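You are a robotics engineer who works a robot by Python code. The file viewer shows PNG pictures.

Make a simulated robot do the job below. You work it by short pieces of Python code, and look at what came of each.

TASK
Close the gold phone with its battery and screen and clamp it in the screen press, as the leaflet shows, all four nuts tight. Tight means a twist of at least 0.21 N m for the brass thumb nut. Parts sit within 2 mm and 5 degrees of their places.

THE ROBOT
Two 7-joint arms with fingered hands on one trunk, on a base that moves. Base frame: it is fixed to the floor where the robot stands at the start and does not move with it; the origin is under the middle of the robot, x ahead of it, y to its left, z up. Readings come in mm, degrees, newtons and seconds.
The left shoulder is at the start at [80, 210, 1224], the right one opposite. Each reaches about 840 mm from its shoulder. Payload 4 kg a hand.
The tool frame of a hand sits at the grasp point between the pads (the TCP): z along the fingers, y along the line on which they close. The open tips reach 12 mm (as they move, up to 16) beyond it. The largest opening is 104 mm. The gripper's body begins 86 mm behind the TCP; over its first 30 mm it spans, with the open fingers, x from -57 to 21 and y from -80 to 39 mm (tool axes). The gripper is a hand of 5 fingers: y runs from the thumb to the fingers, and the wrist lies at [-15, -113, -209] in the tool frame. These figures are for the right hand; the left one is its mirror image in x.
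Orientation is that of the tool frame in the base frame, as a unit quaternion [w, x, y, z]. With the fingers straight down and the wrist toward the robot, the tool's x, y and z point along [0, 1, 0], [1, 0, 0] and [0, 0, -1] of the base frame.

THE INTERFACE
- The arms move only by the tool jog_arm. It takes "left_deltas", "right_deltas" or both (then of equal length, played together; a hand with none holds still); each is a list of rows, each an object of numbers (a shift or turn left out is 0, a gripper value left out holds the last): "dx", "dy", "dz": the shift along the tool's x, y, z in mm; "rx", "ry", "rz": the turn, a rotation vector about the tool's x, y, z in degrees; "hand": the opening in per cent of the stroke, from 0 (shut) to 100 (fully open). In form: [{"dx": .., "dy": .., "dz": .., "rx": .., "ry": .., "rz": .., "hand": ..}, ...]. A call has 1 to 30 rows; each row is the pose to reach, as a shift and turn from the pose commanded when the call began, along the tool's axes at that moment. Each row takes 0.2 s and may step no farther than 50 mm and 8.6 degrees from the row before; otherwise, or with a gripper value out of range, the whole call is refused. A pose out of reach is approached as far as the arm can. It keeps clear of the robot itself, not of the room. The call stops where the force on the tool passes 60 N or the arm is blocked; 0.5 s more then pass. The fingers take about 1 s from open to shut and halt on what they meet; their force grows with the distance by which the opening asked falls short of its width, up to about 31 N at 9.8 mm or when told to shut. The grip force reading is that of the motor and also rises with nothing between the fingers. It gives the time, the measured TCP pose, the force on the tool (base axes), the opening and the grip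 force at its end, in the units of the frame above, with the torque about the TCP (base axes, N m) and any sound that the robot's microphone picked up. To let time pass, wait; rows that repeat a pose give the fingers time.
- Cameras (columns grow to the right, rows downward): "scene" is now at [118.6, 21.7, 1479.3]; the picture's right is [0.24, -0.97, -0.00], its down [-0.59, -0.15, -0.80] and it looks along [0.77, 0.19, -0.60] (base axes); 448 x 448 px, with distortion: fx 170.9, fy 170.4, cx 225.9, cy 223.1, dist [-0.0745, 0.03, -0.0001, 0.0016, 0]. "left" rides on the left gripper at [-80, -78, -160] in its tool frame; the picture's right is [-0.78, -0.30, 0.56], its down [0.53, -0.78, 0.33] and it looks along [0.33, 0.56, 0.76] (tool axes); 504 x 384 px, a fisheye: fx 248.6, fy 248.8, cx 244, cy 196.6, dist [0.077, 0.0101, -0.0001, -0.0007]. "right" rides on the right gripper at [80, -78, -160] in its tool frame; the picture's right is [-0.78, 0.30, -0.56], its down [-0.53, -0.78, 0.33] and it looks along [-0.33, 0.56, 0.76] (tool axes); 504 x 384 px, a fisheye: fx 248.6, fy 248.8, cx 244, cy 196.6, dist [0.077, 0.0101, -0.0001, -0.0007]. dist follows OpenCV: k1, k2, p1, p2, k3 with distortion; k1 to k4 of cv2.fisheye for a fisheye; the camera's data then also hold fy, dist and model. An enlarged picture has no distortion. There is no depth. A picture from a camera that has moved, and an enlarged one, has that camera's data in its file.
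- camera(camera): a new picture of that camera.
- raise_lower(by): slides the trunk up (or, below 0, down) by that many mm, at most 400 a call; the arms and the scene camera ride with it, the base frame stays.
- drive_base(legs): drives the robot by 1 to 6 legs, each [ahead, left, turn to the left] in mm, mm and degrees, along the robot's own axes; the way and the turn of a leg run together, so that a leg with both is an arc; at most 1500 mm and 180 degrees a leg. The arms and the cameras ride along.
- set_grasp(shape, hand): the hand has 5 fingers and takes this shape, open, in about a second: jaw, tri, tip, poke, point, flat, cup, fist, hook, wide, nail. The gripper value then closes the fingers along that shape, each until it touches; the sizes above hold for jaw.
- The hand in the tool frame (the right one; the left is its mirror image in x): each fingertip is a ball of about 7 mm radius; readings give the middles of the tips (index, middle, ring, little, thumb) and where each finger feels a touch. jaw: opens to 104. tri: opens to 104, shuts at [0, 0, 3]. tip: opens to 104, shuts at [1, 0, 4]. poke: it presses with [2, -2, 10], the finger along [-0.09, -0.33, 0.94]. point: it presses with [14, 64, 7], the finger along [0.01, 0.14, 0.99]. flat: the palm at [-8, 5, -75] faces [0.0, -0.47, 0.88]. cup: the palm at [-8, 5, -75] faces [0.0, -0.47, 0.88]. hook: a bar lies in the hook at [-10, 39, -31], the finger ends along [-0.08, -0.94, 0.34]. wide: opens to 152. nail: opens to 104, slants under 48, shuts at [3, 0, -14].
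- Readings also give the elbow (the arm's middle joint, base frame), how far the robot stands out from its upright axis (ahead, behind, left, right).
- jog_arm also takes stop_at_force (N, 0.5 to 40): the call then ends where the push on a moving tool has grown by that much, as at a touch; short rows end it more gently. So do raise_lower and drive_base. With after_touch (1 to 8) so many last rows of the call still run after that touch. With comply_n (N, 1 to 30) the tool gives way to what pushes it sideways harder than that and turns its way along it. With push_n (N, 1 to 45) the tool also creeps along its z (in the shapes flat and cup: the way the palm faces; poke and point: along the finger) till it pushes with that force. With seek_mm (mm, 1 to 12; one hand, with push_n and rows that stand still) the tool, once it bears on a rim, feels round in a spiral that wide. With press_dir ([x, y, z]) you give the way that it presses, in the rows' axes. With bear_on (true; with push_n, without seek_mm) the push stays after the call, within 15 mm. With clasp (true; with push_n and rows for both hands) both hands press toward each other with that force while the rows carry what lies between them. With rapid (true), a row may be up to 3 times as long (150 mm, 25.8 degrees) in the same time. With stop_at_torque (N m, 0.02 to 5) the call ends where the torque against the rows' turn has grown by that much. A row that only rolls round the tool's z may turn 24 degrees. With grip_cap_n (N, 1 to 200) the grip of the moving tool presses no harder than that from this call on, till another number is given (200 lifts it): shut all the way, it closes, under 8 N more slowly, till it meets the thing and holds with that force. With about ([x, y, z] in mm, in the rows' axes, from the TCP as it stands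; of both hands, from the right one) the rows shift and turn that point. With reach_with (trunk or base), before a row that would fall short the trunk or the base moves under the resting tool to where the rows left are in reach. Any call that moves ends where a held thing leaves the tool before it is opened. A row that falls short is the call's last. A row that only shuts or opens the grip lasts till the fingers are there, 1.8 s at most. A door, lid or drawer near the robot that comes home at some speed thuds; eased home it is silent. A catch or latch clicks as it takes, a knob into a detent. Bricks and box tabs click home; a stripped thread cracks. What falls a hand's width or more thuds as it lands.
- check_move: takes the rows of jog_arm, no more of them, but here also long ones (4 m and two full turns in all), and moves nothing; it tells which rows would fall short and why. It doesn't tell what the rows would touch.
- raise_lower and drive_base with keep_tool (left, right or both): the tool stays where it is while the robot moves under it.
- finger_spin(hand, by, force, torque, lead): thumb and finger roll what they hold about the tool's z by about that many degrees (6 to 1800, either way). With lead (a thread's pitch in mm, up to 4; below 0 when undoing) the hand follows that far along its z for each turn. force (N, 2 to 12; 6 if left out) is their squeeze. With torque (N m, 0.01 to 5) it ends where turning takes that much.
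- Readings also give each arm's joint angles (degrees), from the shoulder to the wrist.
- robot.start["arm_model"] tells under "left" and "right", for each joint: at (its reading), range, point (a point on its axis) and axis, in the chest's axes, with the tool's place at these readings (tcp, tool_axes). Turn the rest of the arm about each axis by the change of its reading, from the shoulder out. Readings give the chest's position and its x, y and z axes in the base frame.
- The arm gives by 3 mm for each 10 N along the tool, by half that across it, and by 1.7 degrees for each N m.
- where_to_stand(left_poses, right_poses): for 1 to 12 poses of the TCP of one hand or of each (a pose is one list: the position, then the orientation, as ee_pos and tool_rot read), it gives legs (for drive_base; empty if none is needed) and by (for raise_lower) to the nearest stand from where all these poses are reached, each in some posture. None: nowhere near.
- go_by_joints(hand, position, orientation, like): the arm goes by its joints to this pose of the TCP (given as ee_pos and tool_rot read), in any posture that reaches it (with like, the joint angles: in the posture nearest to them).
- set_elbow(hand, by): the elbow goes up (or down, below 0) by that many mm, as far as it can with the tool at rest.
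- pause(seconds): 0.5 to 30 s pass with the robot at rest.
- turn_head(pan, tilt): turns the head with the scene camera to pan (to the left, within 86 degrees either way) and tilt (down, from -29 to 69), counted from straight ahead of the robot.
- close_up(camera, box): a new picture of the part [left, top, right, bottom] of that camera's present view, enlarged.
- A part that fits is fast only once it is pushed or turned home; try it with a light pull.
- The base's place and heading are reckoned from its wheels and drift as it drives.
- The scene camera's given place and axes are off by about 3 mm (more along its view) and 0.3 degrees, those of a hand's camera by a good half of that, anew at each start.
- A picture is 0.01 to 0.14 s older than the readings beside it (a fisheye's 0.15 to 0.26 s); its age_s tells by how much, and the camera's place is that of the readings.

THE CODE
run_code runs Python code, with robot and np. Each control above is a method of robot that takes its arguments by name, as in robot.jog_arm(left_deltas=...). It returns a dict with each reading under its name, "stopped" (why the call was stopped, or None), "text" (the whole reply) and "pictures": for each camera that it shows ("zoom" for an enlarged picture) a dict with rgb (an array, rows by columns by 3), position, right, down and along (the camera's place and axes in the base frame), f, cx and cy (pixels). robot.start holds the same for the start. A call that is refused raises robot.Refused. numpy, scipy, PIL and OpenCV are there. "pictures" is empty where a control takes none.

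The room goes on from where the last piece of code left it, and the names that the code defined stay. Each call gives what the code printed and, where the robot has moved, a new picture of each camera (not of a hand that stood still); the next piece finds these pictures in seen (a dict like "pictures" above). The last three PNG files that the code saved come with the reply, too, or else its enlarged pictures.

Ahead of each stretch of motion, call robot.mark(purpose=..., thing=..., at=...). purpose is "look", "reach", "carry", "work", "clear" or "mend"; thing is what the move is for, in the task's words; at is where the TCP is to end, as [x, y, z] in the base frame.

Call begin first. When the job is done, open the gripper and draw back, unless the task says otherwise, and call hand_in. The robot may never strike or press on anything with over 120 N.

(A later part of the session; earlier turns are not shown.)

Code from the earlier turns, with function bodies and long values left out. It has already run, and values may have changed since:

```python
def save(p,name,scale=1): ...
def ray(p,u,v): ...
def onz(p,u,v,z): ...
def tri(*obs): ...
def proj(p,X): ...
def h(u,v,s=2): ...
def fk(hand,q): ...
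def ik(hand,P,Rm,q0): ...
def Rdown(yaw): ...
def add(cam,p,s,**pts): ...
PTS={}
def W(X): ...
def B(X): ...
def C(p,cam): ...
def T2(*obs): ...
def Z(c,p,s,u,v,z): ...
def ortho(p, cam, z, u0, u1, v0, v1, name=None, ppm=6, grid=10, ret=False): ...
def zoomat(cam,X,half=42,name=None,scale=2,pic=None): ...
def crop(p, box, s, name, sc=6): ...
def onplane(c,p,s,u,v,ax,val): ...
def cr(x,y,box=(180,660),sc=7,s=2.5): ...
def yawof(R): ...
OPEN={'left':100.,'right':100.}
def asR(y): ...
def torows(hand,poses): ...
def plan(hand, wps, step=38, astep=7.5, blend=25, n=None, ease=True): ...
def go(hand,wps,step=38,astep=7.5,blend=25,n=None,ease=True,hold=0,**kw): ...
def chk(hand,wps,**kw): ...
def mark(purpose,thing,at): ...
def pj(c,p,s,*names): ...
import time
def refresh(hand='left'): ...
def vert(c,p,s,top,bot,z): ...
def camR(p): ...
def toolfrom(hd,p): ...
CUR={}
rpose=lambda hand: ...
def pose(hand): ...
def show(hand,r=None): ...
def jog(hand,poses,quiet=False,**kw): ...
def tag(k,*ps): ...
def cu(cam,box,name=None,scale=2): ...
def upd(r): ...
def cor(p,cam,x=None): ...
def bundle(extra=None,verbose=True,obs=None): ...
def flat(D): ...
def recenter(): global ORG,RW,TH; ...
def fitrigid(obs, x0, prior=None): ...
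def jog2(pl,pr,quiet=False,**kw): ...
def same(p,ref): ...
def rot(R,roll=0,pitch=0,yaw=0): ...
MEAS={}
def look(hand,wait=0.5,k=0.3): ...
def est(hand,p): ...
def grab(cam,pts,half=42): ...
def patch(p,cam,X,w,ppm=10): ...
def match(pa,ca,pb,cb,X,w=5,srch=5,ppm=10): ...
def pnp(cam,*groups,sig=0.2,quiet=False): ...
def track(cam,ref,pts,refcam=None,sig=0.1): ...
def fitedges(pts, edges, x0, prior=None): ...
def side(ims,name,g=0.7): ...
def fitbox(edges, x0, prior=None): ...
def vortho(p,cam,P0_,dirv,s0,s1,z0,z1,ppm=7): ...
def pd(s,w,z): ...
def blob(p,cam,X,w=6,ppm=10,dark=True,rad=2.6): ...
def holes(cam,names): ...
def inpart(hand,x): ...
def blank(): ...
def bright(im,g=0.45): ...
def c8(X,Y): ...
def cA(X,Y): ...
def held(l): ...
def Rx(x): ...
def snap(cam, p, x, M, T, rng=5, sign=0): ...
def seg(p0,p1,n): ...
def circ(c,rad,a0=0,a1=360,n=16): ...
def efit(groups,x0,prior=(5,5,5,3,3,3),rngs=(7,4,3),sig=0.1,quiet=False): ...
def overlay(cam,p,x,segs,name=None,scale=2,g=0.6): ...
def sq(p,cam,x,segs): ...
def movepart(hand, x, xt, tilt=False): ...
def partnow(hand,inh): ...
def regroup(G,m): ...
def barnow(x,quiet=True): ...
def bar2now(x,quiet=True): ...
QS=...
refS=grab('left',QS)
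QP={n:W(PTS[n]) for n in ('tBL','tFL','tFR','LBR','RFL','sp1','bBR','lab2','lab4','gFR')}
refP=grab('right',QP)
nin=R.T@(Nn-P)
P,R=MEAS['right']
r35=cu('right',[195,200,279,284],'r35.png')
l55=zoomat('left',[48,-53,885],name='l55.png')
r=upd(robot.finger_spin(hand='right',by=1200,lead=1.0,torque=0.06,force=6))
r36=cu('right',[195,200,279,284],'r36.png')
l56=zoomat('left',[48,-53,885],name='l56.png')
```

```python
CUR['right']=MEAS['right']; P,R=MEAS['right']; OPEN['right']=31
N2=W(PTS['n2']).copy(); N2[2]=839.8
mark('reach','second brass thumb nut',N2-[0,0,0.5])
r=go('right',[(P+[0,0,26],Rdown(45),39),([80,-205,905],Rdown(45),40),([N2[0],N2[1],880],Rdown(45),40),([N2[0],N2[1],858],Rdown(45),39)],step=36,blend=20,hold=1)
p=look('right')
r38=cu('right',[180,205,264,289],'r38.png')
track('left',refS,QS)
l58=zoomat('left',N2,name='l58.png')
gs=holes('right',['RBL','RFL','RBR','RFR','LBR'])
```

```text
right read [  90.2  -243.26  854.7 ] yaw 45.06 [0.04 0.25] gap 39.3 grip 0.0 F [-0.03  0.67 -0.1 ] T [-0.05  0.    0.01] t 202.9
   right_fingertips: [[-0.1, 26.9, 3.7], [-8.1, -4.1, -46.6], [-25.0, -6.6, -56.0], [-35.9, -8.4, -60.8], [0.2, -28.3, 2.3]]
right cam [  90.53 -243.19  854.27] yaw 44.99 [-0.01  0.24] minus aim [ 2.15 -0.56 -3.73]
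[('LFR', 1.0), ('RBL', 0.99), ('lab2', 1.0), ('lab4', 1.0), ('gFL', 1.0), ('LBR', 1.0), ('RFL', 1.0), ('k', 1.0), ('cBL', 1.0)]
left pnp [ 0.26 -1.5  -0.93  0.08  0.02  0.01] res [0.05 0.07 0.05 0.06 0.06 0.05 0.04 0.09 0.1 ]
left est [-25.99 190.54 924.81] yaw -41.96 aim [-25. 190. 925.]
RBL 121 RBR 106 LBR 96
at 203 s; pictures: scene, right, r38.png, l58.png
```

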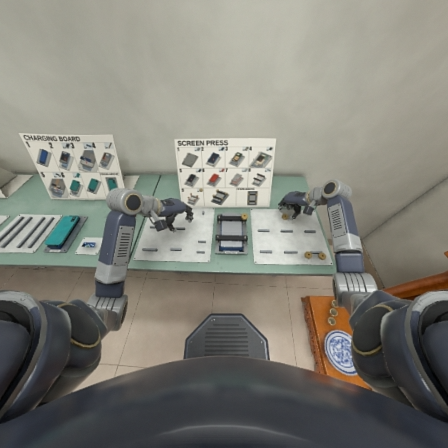

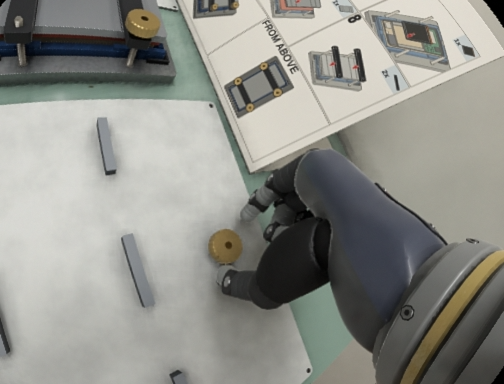

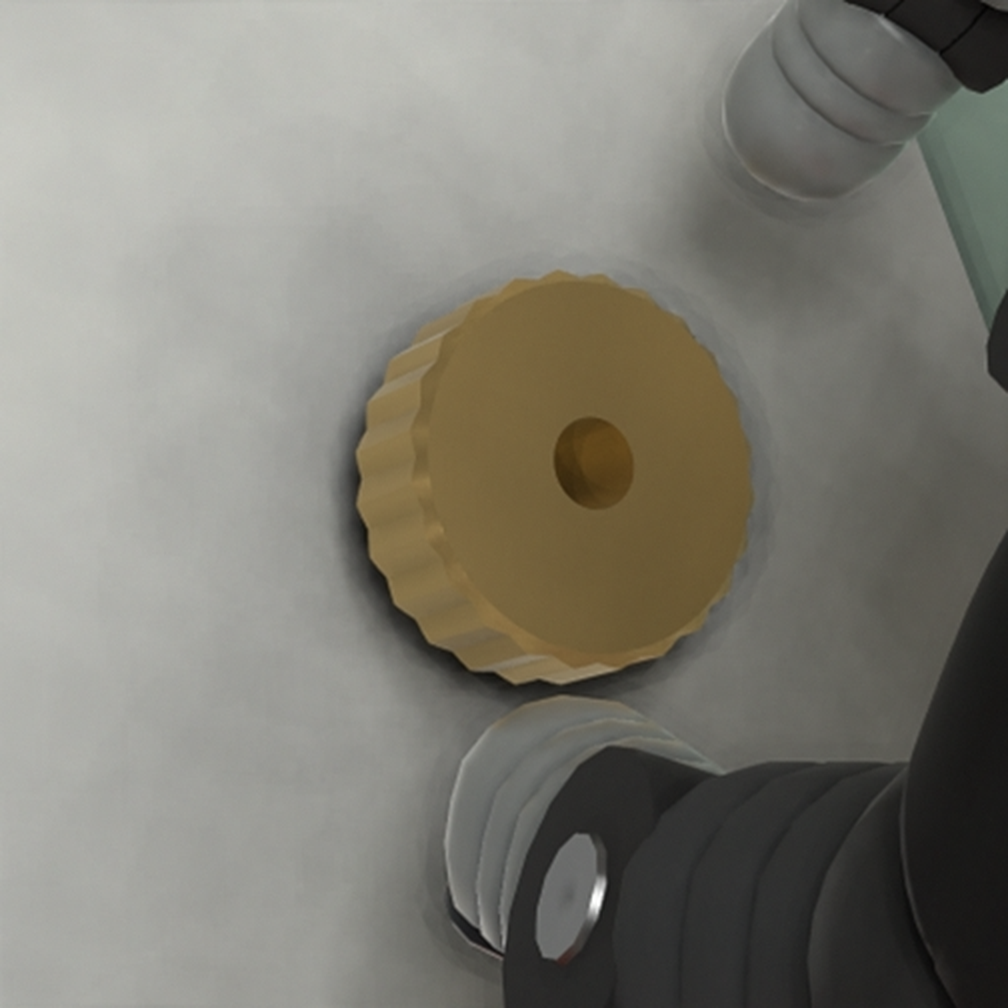

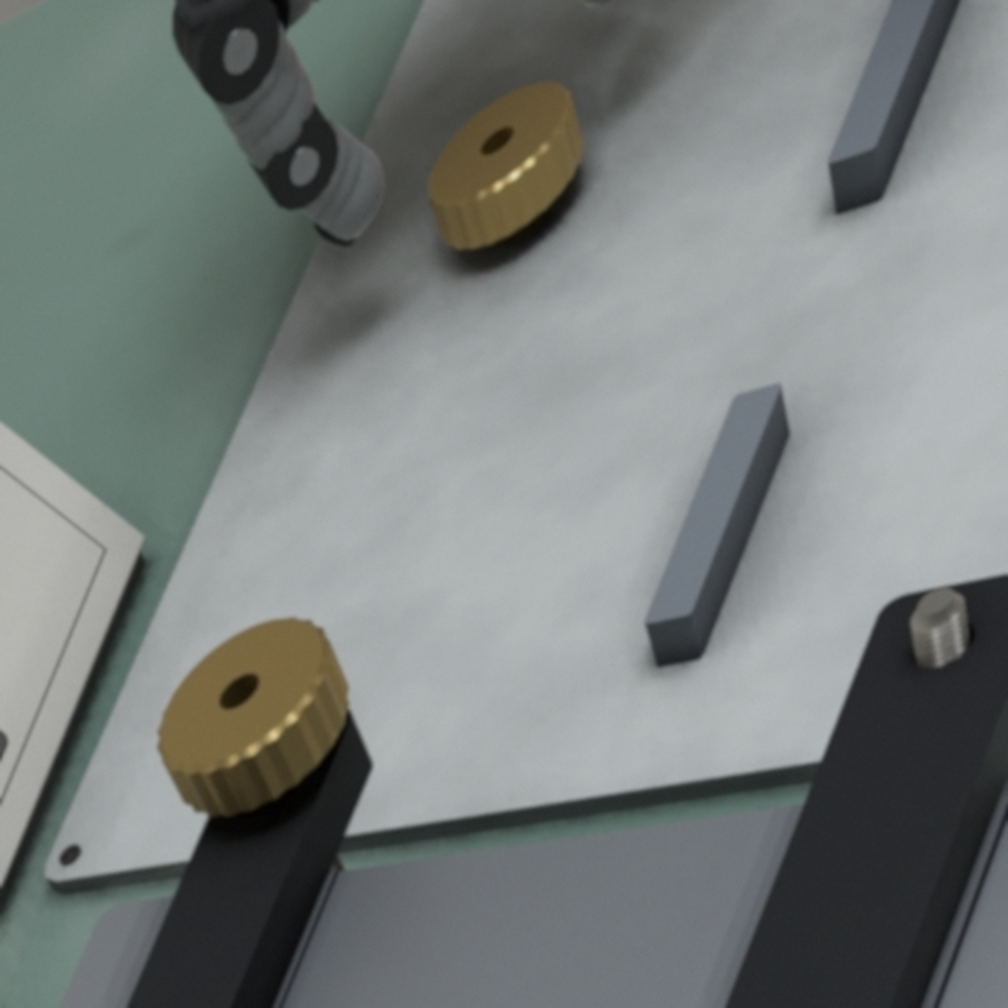

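```python
pnp('right',*gs); est('right',r38)
N2,e_=T2(('left',l58,2,497,140),('right',r38,2,594,463)); print(N2,e_)
N2=Z('right',r38,2,594,463,839.7); P,R=MEAS['right']; print(N2,'in tool',R.T@(N2-P))
QR={n:W(PTS[n]) for n in ('RBL','RBR','tFR','bBR')}; QR['k1']=np.array([18,-120,833.5]); QR['k2']=np.array([16,-222,833.5]); QR['k3']=np.array([17,-275,833.5])
refR=grab('right',QR)
CUR['right']=MEAS['right']
Rt=Rdown(45); Pt=N2-Rt@np.array([0.2,-0.4,-1.3])
r=go('right',[(Pt,Rt,37)],n=3,hold=1,stop_at_force=5)
time.sleep(.4)
track('right',refR,QR)
P,R=MEAS['right']; print('nut in tool',R.T@(N2-P))
blank()
```

```text
right pnp [-0.3  -0.51 -1.44  0.03 -0.03 -0.07] res [0.02 0.06 0.11]
right est [  89.47 -242.73  855.36] yaw 45.07 aim [  88.38 -242.63  858.  ]
[  88.55 -242.4   839.98] [0.07, 0.07]
[  88.81 -242.39  839.7 ] in tool [ 0.66 -0.27 15.67]
right read [  91.04 -242.1   840.  ] yaw 45.06 [-0.13 -0.19] gap 38.4 grip 0.1 F [-0.15 -0.59 -0.3 ] T [ 0.01 -0.   -0.01] t 204.0
   right_fingertips: [[-0.1, 26.9, 3.7], [-8.1, -4.1, -46.6], [-25.0, -6.6, -56.0], [-35.9, -8.4, -60.8], [0.7, -27.0, 3.3]]
[('RBL', 1.0), ('RBR', 1.0), ('bBR', 0.99), ('k1', 1.0), ('k2', 0.98), ('k3', 0.66)]
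right pnp [ 0.1  -0.59 -1.66 -0.06  0.02 -0.04] res [0.09 0.04 0.27 0.2  3.96]
right est [  89.55 -242.38  840.79] yaw 45.01 aim [  89.23 -242.25  838.4 ]
nut in tool [ 0.52 -0.52  1.09]
at 204 s; pictures: scene, right, z.png
```

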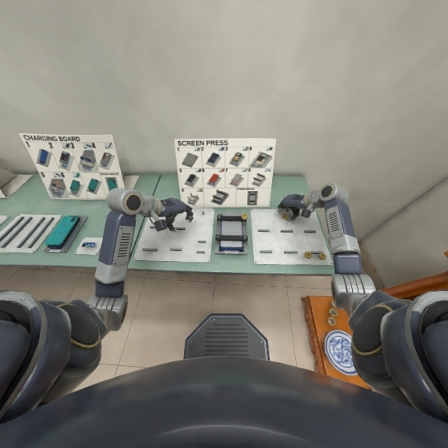

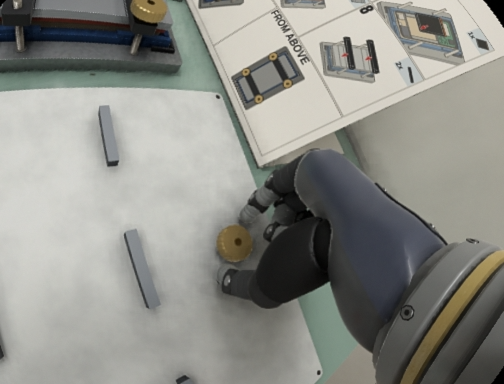

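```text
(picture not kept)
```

```python
CUR['right']=MEAS['right']; P,R=MEAS['right']
Pt=P+R@np.array([0,0,1.6])
r=jog('right',[(Pt,R,34),(Pt,R,0),(Pt,R,0)],grip_cap_n=12)
time.sleep(.4)
track('right',{k:v for k,v in refR.items() if k!='k3'},QR)
r39=cu('right',[195,200,279,284],'r39.png')
P,R=MEAS['right']; print('nut in tool',R.T@(N2-P))
```

```text
right read [  90.45 -241.73  838.6 ] yaw 45.06 [-0.13 -0.19] gap 24.6 grip 12.1 F [ 0.39 -0.83  0.4 ] T [-0.01  0.01  0.04] t 205.5
   right_mean force: [-0.23, 0.15, 0.36]
   right_fingertips: [[0.4, 15.6, 3.1], [-8.6, -3.7, -49.6], [-25.1, -6.8, -58.8], [-35.8, -8.2, -64.2], [0.6, -19.3, 3.2]]
   right_touch: [[-0.6, 12.1, 2.5], -, -, -, [0.7, -14.7, 3.4]]
[('RBL', 1.0), ('RBR', 1.0), ('bBR', 0.98), ('k1', 1.0), ('k2', 0.98)]
right pnp [-0.03 -0.36 -0.54 -0.09  0.03  0.03] res [0.15 0.01 0.17 0.25 2.52]
right est [  89.56 -241.54  838.68] yaw 45.01 aim [  89.54 -242.39  839.19]
nut in tool [-0.07 -1.14 -1.02]
at 205 s; pictures: scene, right, r39.png
```

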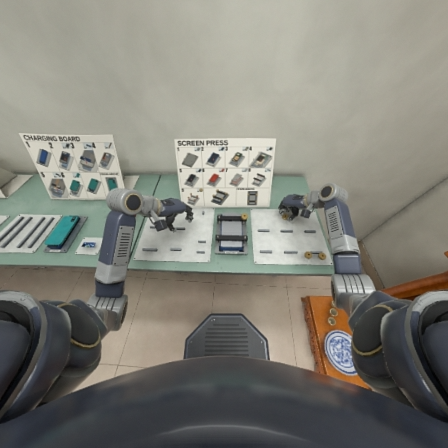

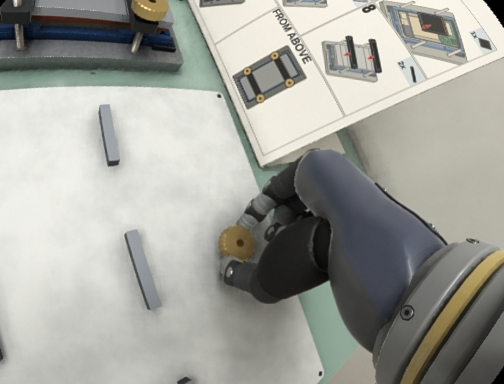

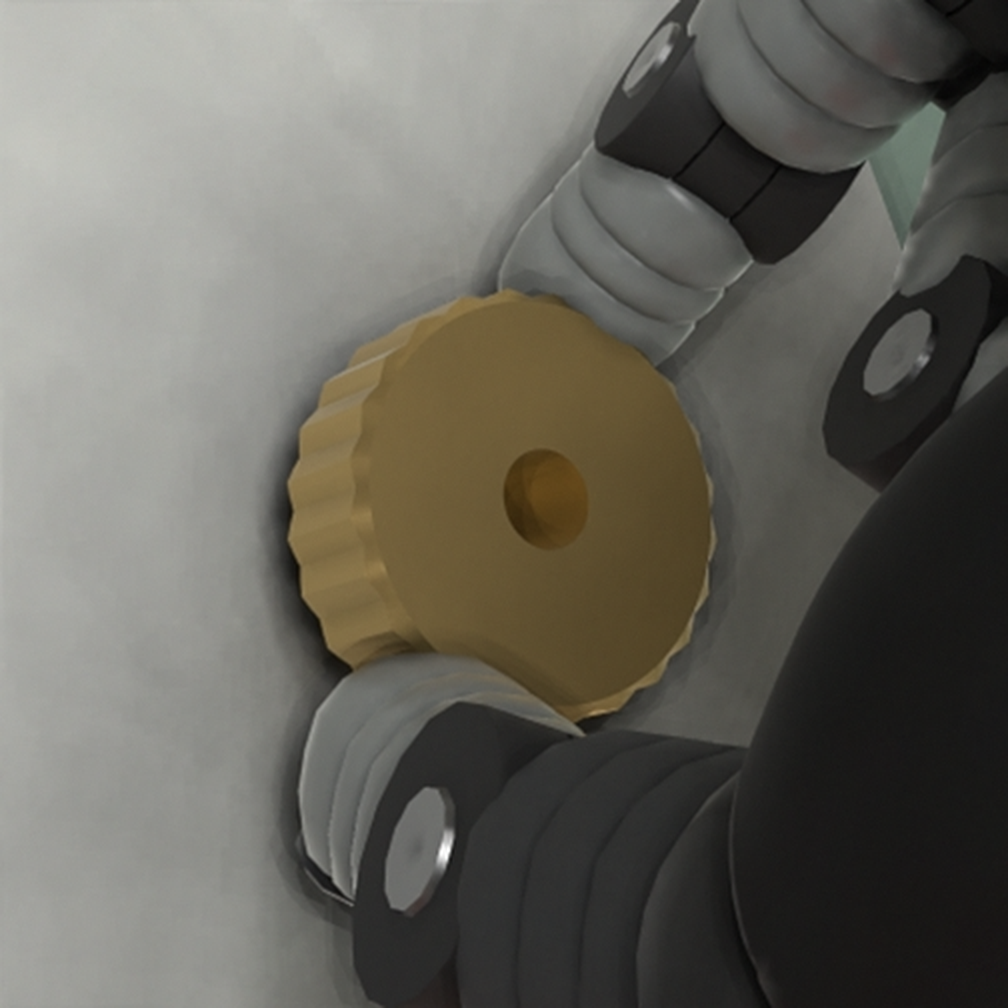

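```python
P,R=MEAS['right']; N2b=Z('right',r39,2,546,499,839.7); nin=R.T@(N2b-P); print('nut in tool',nin)
CUR['right']=MEAS['right']
SBL=np.array([48.1,53.0,879.4]); Rt=Rdown(45)
Pt=SBL+[0,0,14+5]-Rt@nin
mark('carry','second brass thumb nut',Pt-[0,0,6])
r=go('right',[(P+[-2,3,32],Rt,None),([62,-130,915],Rt,None),([50,10,916],Rt,None),(Pt+[0,0,12],Rt,None),(Pt,Rt,None)],step=34,blend=22,hold=1)
p=look('right')
r40=cu('right',[195,200,279,284],'r40.png')
track('left',refS,QS)
l59=zoomat('left',[48,53,885],name='l59.png')
r41=cu('right',[0,100,280,380],'r41.png')
```

```text
nut in tool [-0.14 -1.17 -1.02]
right read [ 45.79  53.55 899.6 ] yaw 44.95 [-0.22  0.29] gap 22.1 grip 11.8 F [ 0.06  0.63 -1.  ] T [ 0.    0.01 -0.01] t 208.4
   right_fingertips: [[0.7, 17.1, 3.9], [-8.3, -2.1, -59.2], [-25.2, -4.1, -65.7], [-37.1, -5.2, -69.9], [1.7, -21.0, 2.5]]
   right_touch: [[0.3, 13.5, 3.8], -, -, -, [1.5, -14.4, 3.3]]
right cam [ 45.12  53.63 899.8 ] yaw 45.06 [-0.2   0.31] minus aim [-3.71 -0.29  2.41]
[('LFR', 1.0), ('RBL', 0.55), ('lab2', 1.0), ('lab4', 1.0), ('gFL', 1.0), ('LBR', 1.0), ('RFL', 1.0), ('k', 1.0), ('cBL', 0.96)]
left pnp [ 0.21 -1.32 -0.92  0.07  0.02  0.02] res [0.08 0.06 0.05 0.07 0.14 0.07 0.07 0.22]
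left est [-25.97 191.18 924.66] yaw -41.97 aim [-25. 190. 925.]
at 208 s; pictures: scene, right, r40.png, l59.png, r41.png
```

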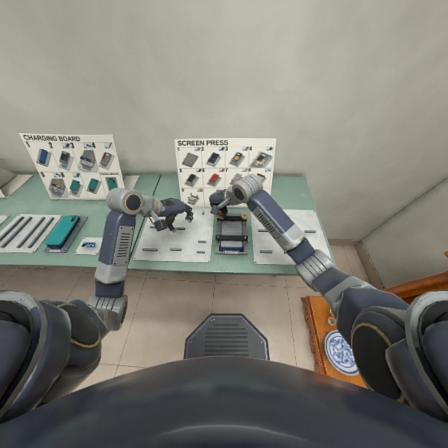

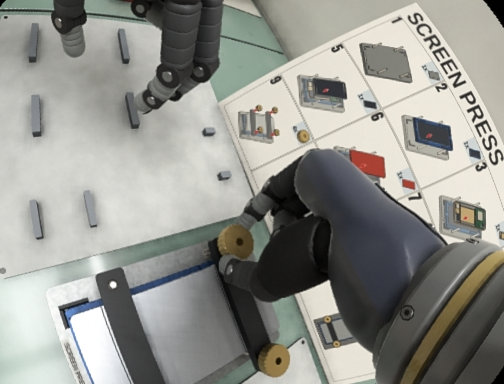

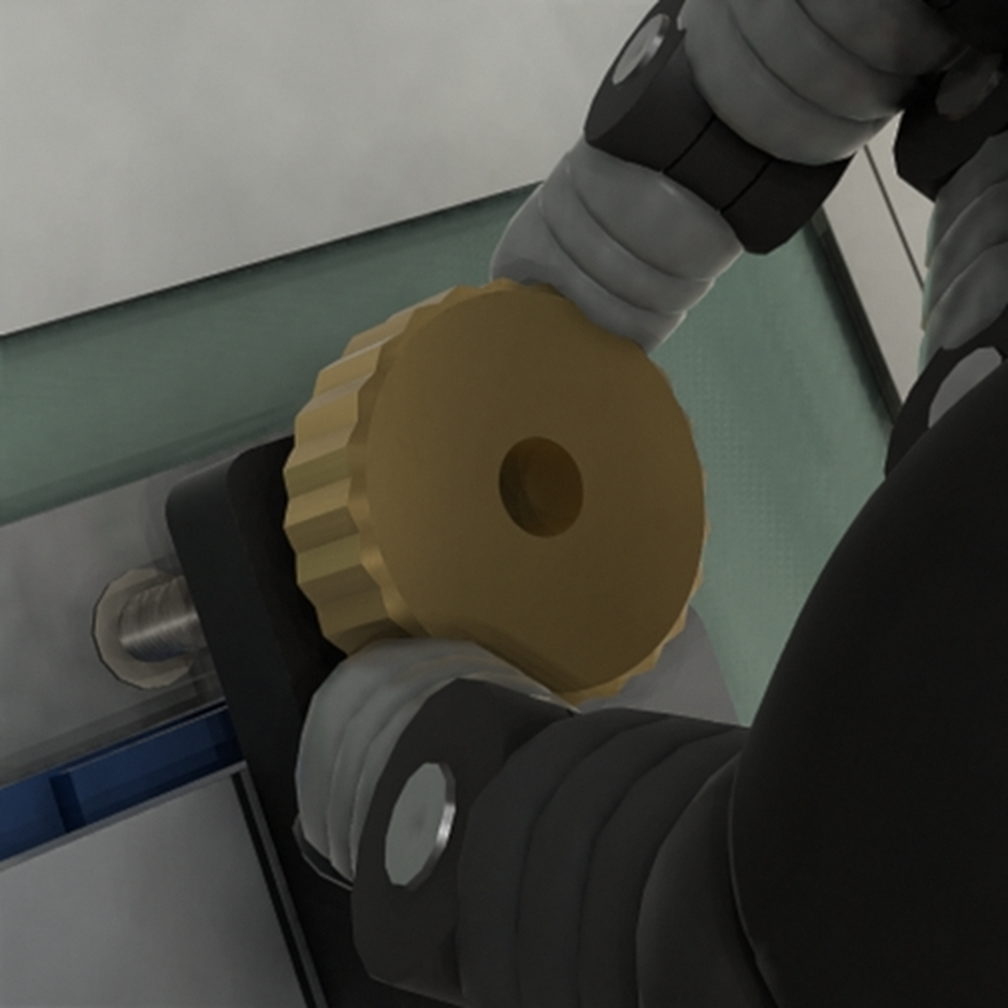

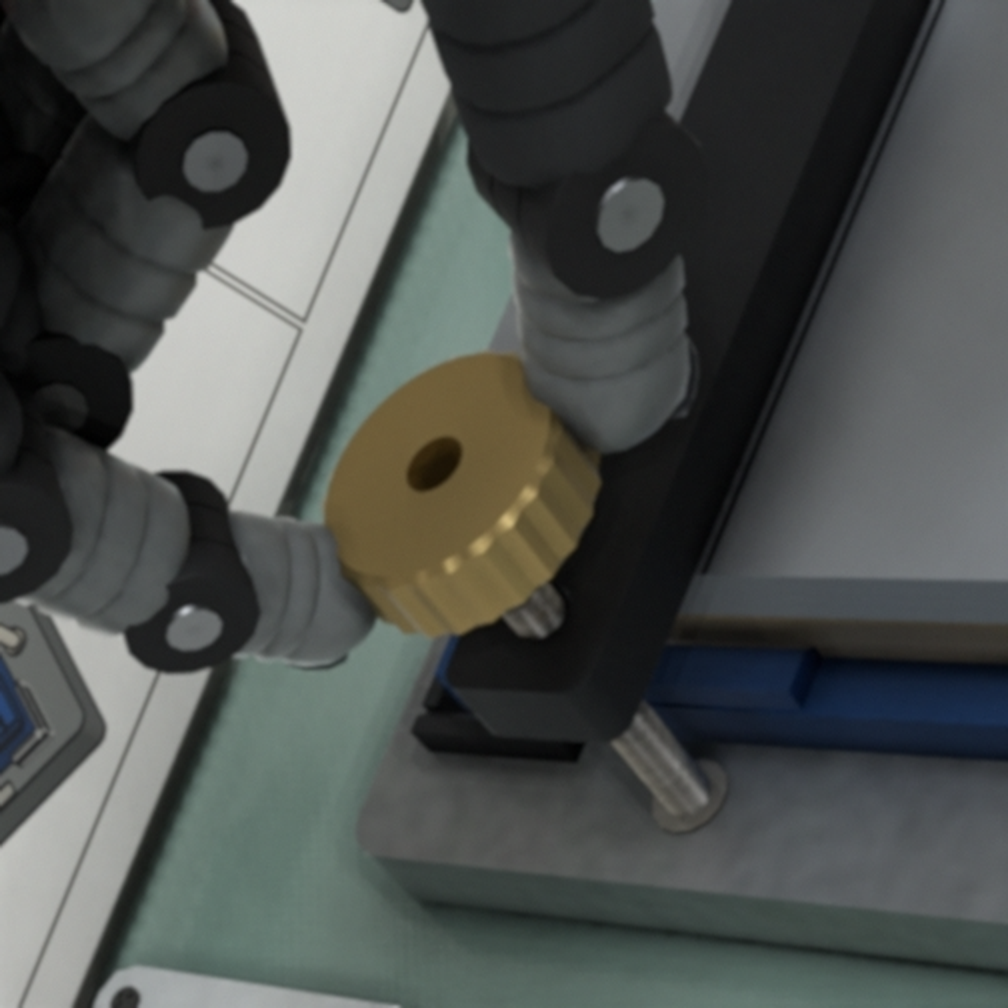

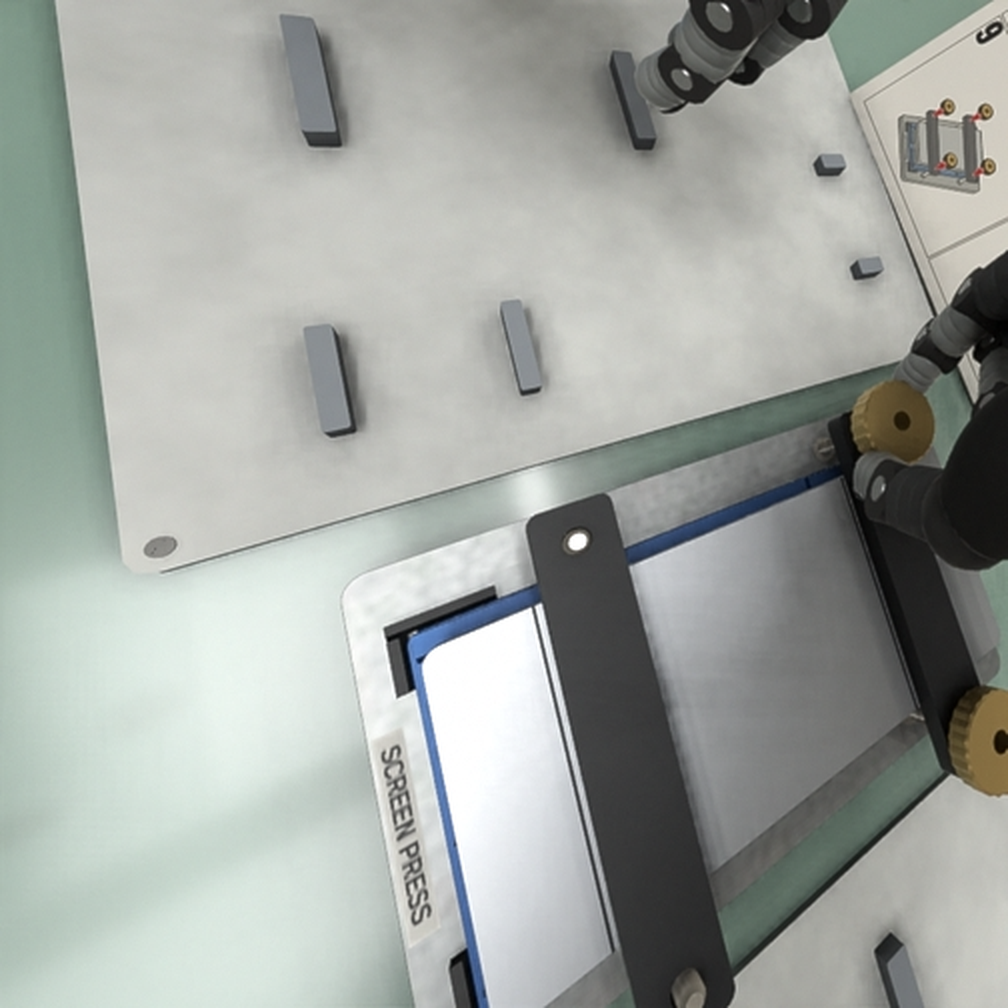

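```python
PTS['NBR']=B([48.05,-53.1,888.5])
QP={n:W(PTS[n]) for n in ('tFL','LFR','RBL','bBL','gFL','NBR','lab4')}; QP['k1']=np.array([106,131,833.6]); QP['k2']=np.array([-45,112,833.5])
refP=grab('right',QP)
gs=[]
for n,rad,dk in (('tFL',2.0,False),('RBL',2.6,True),('LFR',2.6,True),('NBR',2.7,True)):
    if n in refP:
        uv,q=blob(refP[n],'right',W(PTS[n]),w=8,rad=rad,dark=dk); print(n,round(q))
        if q>12: gs.append((refP[n],1,{n:uv}))
pnp('right',(r40,2,{'bBL':(148,627)}),(r41,2,{'gFL':(385,626)}),*gs)
est('right',r40)
print('left sees bBL at',Z('left',l59,2,690,796,835.1),W(PTS['bBL']))
Nn,e_=T2(('left',l59,2,434,464),('right',r40,2,541,486)); P,R=MEAS['right']; print(Nn,e_,'in tool',R.T@(Nn-P),'pred',P+R@nin)
xn=np.r_[Nn,0,0,0]
segs=[circ([0,0,0],3.05),circ([0,0,0],13,n=24),circ([0,0,-10],14,n=24),circ(SBL-Nn,2.05),circ(SBL-Nn-[0,0,4.8],3)]
overlay('left',l59,xn,segs,'o2.png',g=.7)
```

```text
tFL 152
RBL 101
NBR 49
right pnp [ 0.78  0.3  -0.08 -0.02 -0.01 -0.06] res [0.38 0.16 0.18 0.05 0.25]
right est [ 45.59  52.99 900.18] yaw 45.10 aim [ 48.83  53.92 897.38]
left sees bBL at [ 48.27  52.74 835.1 ] [ 47.83  52.95 835.05]
[ 44.99  52.99 901.17] [0.11, 0.11] in tool [ 0.44 -0.42 -0.99] pred [ 44.87  52.06 901.2 ]
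at 208 s; pictures: o2.png
```

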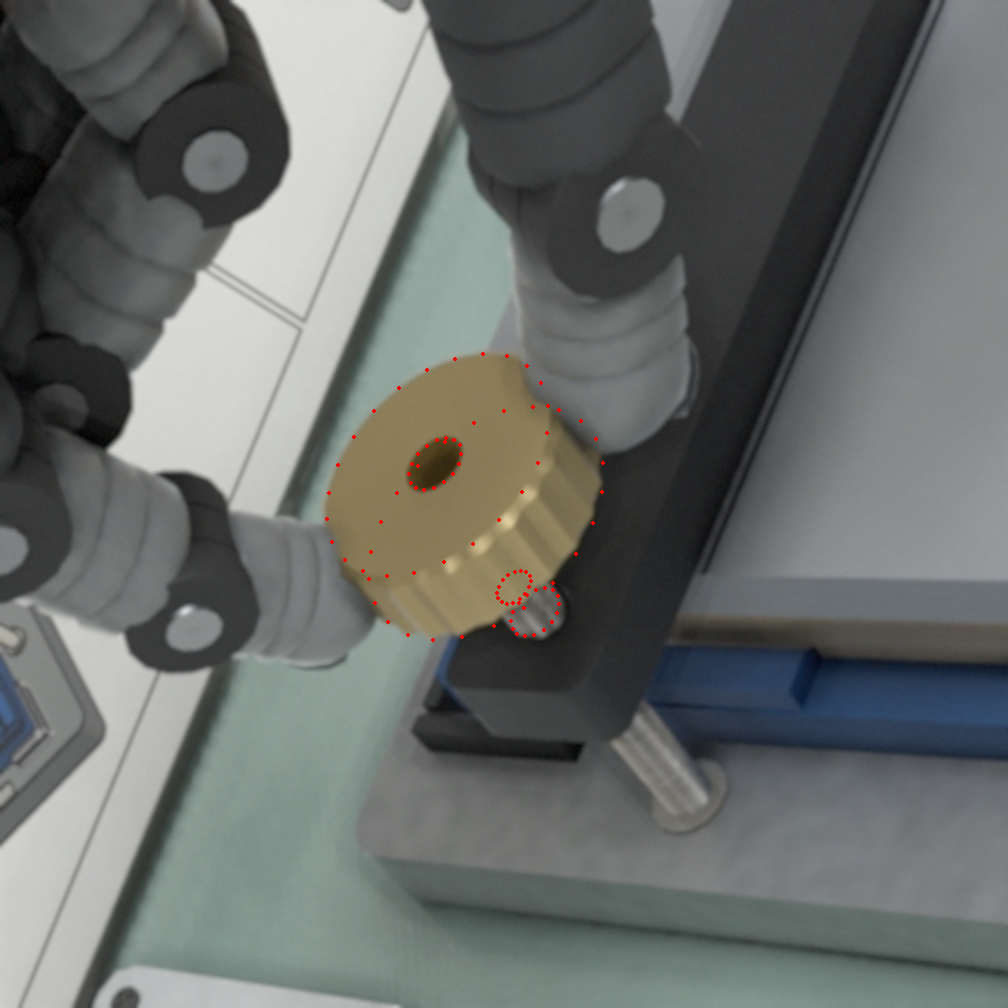

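```python
CUR['right']=MEAS['right']; P,R=MEAS['right']; nin=R.T@(Nn-P)
Rt=Rdown(45); Pt=SBL+[-0.3,0,14+1.6]-Rt@nin
ps=[(P+(Pt-P)*[.6,.6,.35],Rt,None),(P+(Pt-P)*[1,1,.75],Rt,None),(Pt,Rt,None)]
r=jog('right',held(ps))
time.sleep(.4)
track('right',refP,QP)
P,R=MEAS['right']; print('nut pred',P+R@nin)
blank()
```

```text
right read [ 51.65  54.64 892.7 ] yaw 45.06 [0.35 0.31] gap 22.3 grip 11.7 F [-0.13 -0.05  1.3 ] T [ 0.02 -0.01  0.01] t 209.5
   right_fingertips: [[0.7, 17.1, 3.9], [-8.3, -2.1, -59.2], [-25.2, -4.1, -65.7], [-37.1, -5.2, -69.9], [1.1, -19.0, 3.1]]
   right_touch: [[1.0, 13.0, 4.5], -, -, -, [0.6, -13.7, 2.7]]
[('tFL', 1.0), ('RBL', 1.0), ('bBL', 0.99), ('gFL', 1.0), ('NBR', 1.0), ('lab4', 0.99), ('k1', 1.0), ('k2', 0.99)]
right pnp [ 0.08  0.73 -0.23  0.1   0.02 -0.1 ] res [0.03 0.01 0.12 0.05 0.09 0.04 0.09 0.2 ]
right est [ 49.82  53.49 893.81] yaw 45.15 aim [ 48.41  52.99 894.01]
nut pred [ 49.21  53.5  894.79]
at 210 s; pictures: scene, right, z.png
```

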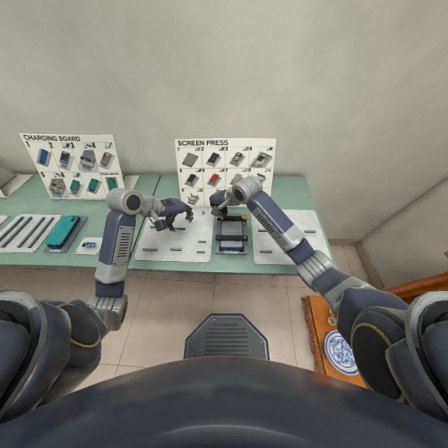

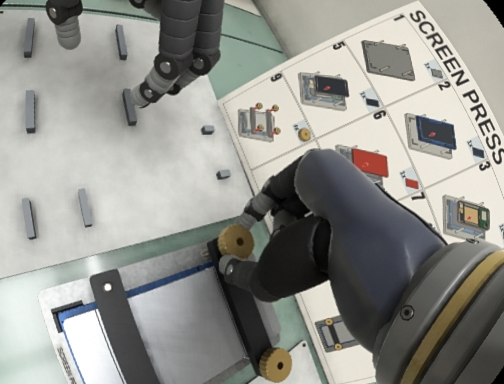

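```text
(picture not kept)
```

```python
CUR['right']=MEAS['right']; P,R=MEAS['right']
r=jog('right',[(P+[-0.85,-0.4,0],R,None)]*8,push_n=3)
time.sleep(.4)
track('right',refP,QP)
P,R=MEAS['right']; print('nut pred',P+R@nin)
r42=cu('right',[195,200,279,284],'r42.png')
track('left',refS,QS)
l60=zoomat('left',[48,53,885],name='l60.png')
```

```text
right read [ 50.45  53.43 889.5 ] yaw 45.06 [0.35 0.31] gap 22.4 grip 12.4 F [-0.51 -1.63  2.9 ] T [-0.04  0.02  0.04] t 211.3
   right_mean force: [-0.22, -0.45, 1.28]
   right_fingertips: [[0.7, 17.1, 3.9], [-8.3, -2.1, -59.2], [-25.2, -4.1, -65.7], [-37.1, -5.2, -69.9], [1.2, -19.8, 3.3]]
   right_touch: [[0.8, 12.8, 3.5], -, -, -, [2.5, -13.7, 2.9]]
[('tFL', 1.0), ('RBL', 1.0), ('bBL', 0.98), ('gFL', 1.0), ('NBR', 1.0), ('lab4', 1.0), ('k1', 1.0), ('k2', 1.0)]
right pnp [ 0.51  0.78 -0.73  0.06  0.06  0.01] res [0.02 0.02 0.03 0.05 0.05 0.02 0.15 0.09]
right est [ 49.08  52.65 890.35] yaw 45.16 aim [ 50.45  53.43 889.5 ]
nut pred [ 48.47  52.65 891.33]
[('LFR', 1.0), ('RBL', 0.0), ('lab2', 1.0), ('lab4', 1.0), ('gFL', 1.0), ('LBR', 1.0), ('RFL', 1.0), ('k', 1.0), ('cBL', 0.0)]
left pnp [ 0.34 -1.6  -1.13  0.06  0.01  0.02] res [0.06 0.07 0.04 0.09 0.04 0.06 0.12]
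left est [-26.2  190.98 924.87] yaw -41.97 aim [-25. 190. 925.]
at 211 s; pictures: scene, right, r42.png, l60.png
```

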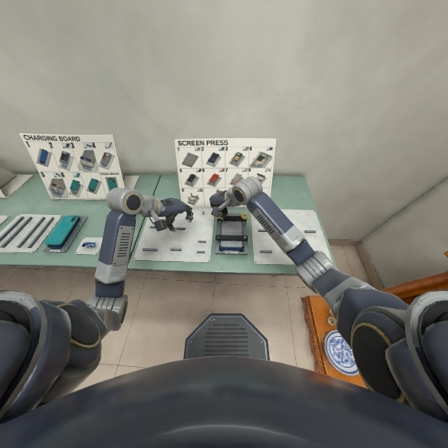

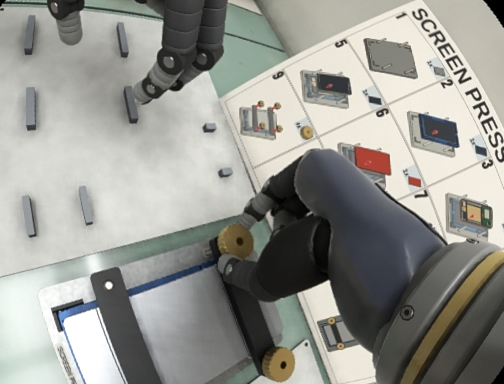

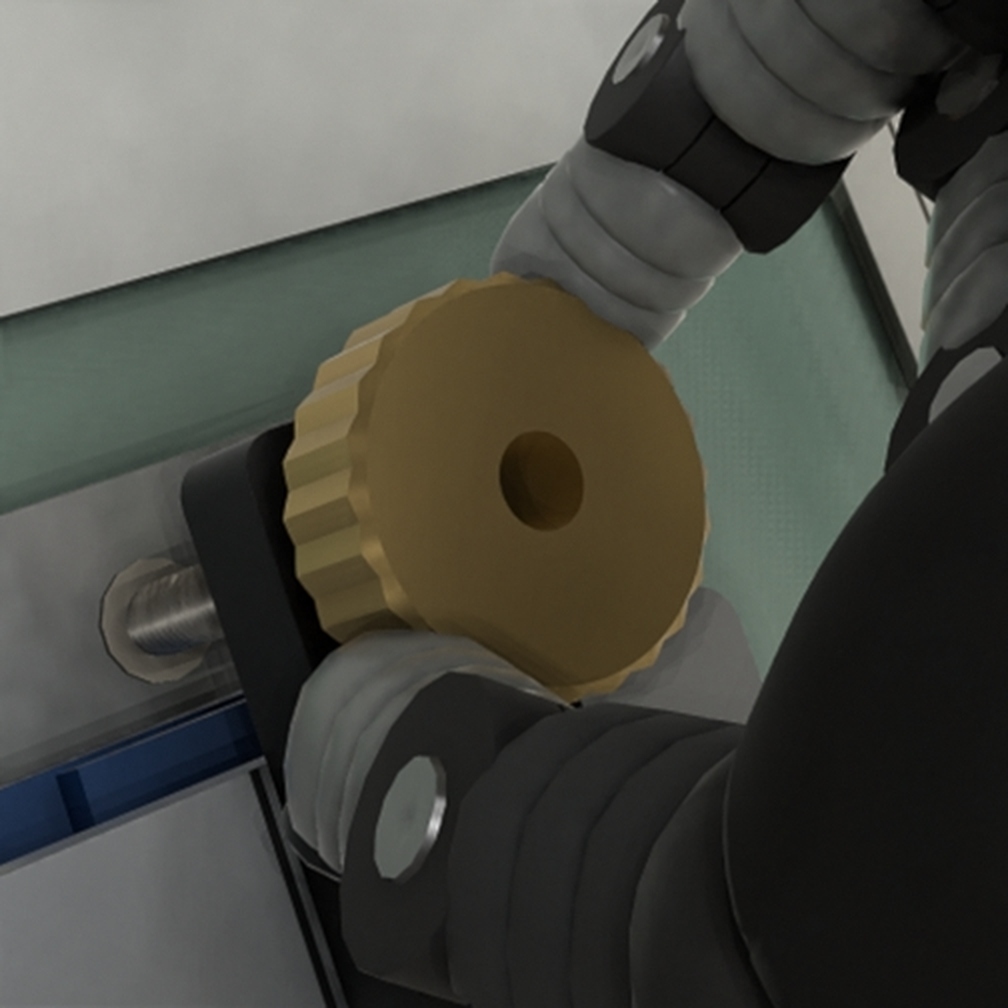

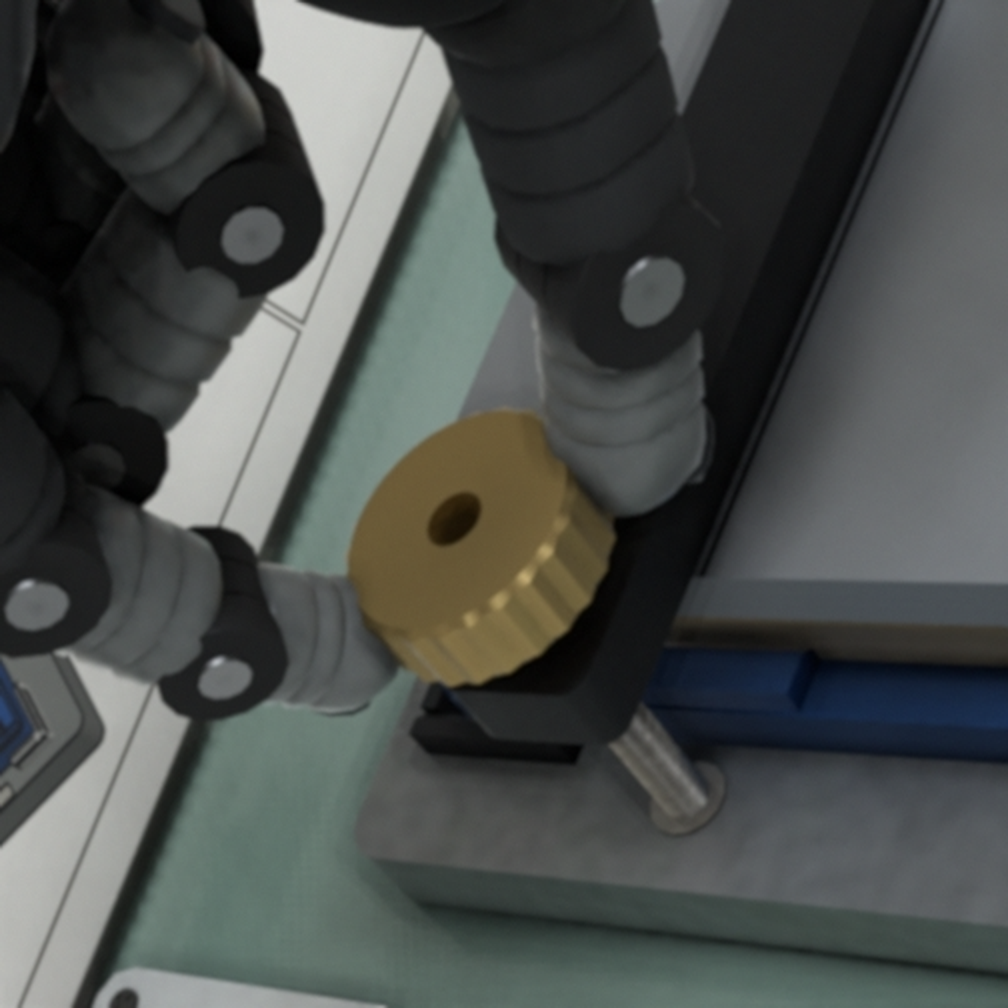

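```python
Nn,e_=T2(('left',l60,2,454,519),('right',r42,2,542,481)); print(Nn,e_)
def spinrep(r): print([l for l in r['text'].split('\n') if not l.startswith(('left_','trunk','robot x','stands','chest','head','right_joint','right_elbow','right_shape','right_tool'))])
if np.hypot(*(Nn[:2]-SBL[:2]))<0.7 and Nn[2]<892.6:
    mark('work','second brass thumb nut',[48,53,887])
    r=upd(robot.finger_spin(hand='right',by=1200,lead=1.0,torque=0.06,force=6)); CUR.pop('right',None); spinrep(r)
    time.sleep(.4)
    track('right',refP,QP)
    r43=cu('right',[195,200,279,284],'r43.png')
    track('left',refS,QS)
    l61=zoomat('left',[48,53,885],name='l61.png')
```

```text
[ 48.05  52.92 892.15] [0.08, 0.08]
['time_s: 262.9', 'right_ee_pos: [834.3, 256.2, 886.2]', 'right_force: [0.1, 0.4, -0.5]', 'right_wrist_torque: [0.03, 0.0, 0.01]', 'right_finger_gap: 30.3', 'right_grasp_force: 0.1', 'right_fingertips: [[0.0, 21.8, 4.6], [-8.5, -2.7, -51.9], [-25.3, -5.1, -58.8], [-36.0, -6.5, -64.6], [2.1, -24.6, 2.1]]', 'fingers rolled: 1114.0', 'strokes: 26', 'stopped: the twist at the wrist rose to the torque asked for']
[('tFL', 1.0), ('RBL', 1.0), ('bBL', 0.97), ('gFL', 1.0), ('NBR', 1.0), ('lab4', 1.0), ('k1', 1.0), ('k2', 0.99)]
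right pnp [-0.35  0.49  0.89  0.04  0.03 -0.11] res [0.05 0.06 0.06 0.06 0.04 0.02 0.03 1.5 ]
right est [ 48.86  52.55 886.38] yaw 45.12 aim [ 49.73  53.53 886.2 ]
[('LFR', 1.0), ('RBL', 0.36), ('lab2', 1.0), ('lab4', 1.0), ('gFL', 1.0), ('LBR', 1.0), ('RFL', 1.0), ('k', 1.0), ('cBL', 0.0)]
left pnp [ 0.32 -1.6  -1.08  0.06  0.01  0.03] res [0.06 0.07 0.05 0.08 0.04 0.07 0.12]
left est [-25.99 191.1  924.83] yaw -41.97 aim [-25. 190. 925.]
at 263 s; pictures: scene, right, r43.png, l61.png
```

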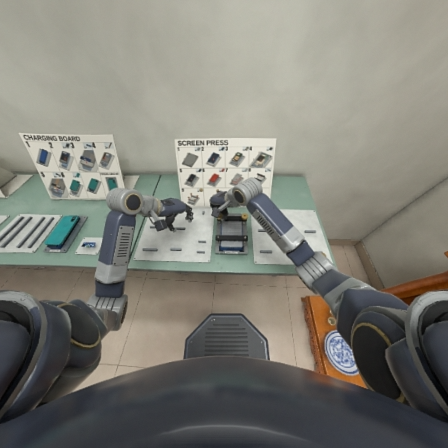

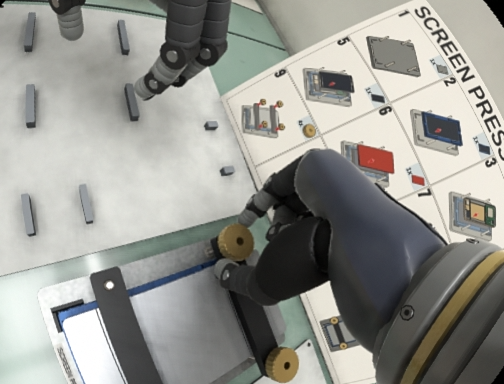

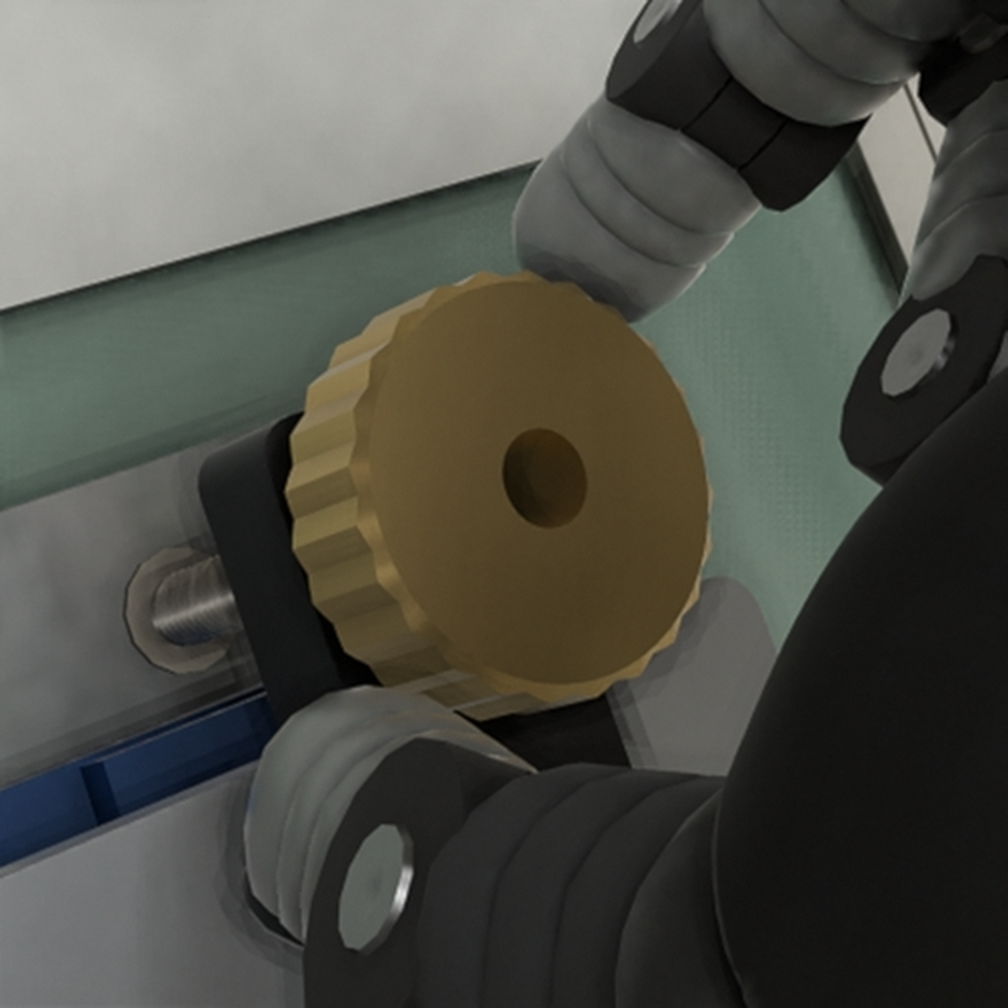

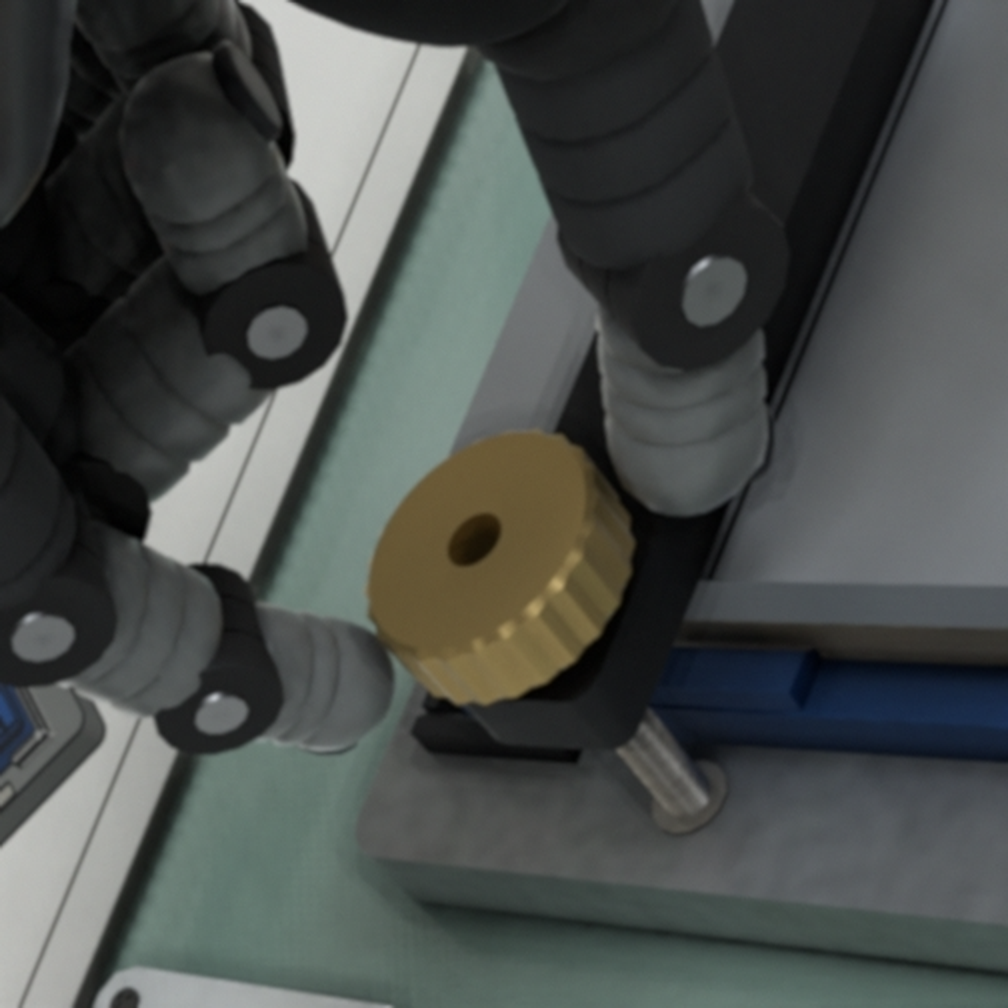

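```python
Nn,e_=T2(('left',l61,2,474,540),('right',r43,2,545,477)); print(Nn,e_)
PTS['NBL']=B(Nn)
assert Nn[2]<889.3
CUR['right']=MEAS['right']; P,R=MEAS['right']; OPEN['right']=31
N3=W(PTS['n3']).copy(); N3[2]=839.8
wps=[(P+[0,0,28],Rdown(45),39),([-5,-60,918],Rdown(45),40),([-92,-280,895],Rdown(45),40),([N3[0],N3[1],878],Rdown(45),40),([N3[0],N3[1],860],Rdown(45),39)]
print(robot.check_move(right_deltas=torows('right',plan('right',wps,step=42,blend=20)))['text'][-400:])
mark('reach','third brass thumb nut',N3-[0,0,1])
r=go('right',wps,step=42,blend=20,hold=1)
p=look('right')
r44=cu('right',[180,205,264,289],'r44.png')
gs=holes('right',['RBL','RFL','RBR','RFR'])
```

```text
[ 48.04  52.99 888.3 ] [0.04, 0.04]
every row is in reach
right fingertips at the last pose, as now bent (base frame): [[854.0, -109.0, 856.0], [852.0, -136.0, 912.0], [867.0, -143.0, 919.0], [877.0, -148.0, 925.0], [835.0, -152.0, 857.0]]
right read [ -97.63 -304.75  861.6 ] yaw 45.06 [-0.07 -0.09] gap 39.8 grip 0.1 F [-0.16 -0.36  0.5 ] T [-0.01 -0.01 -0.01] t 265.7
   right_fingertips: [[-0.2, 26.9, 4.0], [-8.8, -4.2, -46.7], [-25.9, -6.7, -54.8], [-36.0, -8.3, -62.5], [-0.3, -29.0, 3.1]]
right cam [ -98.91 -305.21  862.29] yaw 44.98 [-0.16 -0.21] minus aim [ 0.24 -1.68  2.29]
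RBL 101 RFL 133 RBR 0 RFR 78
at 266 s; pictures: scene, right, r44.png
```

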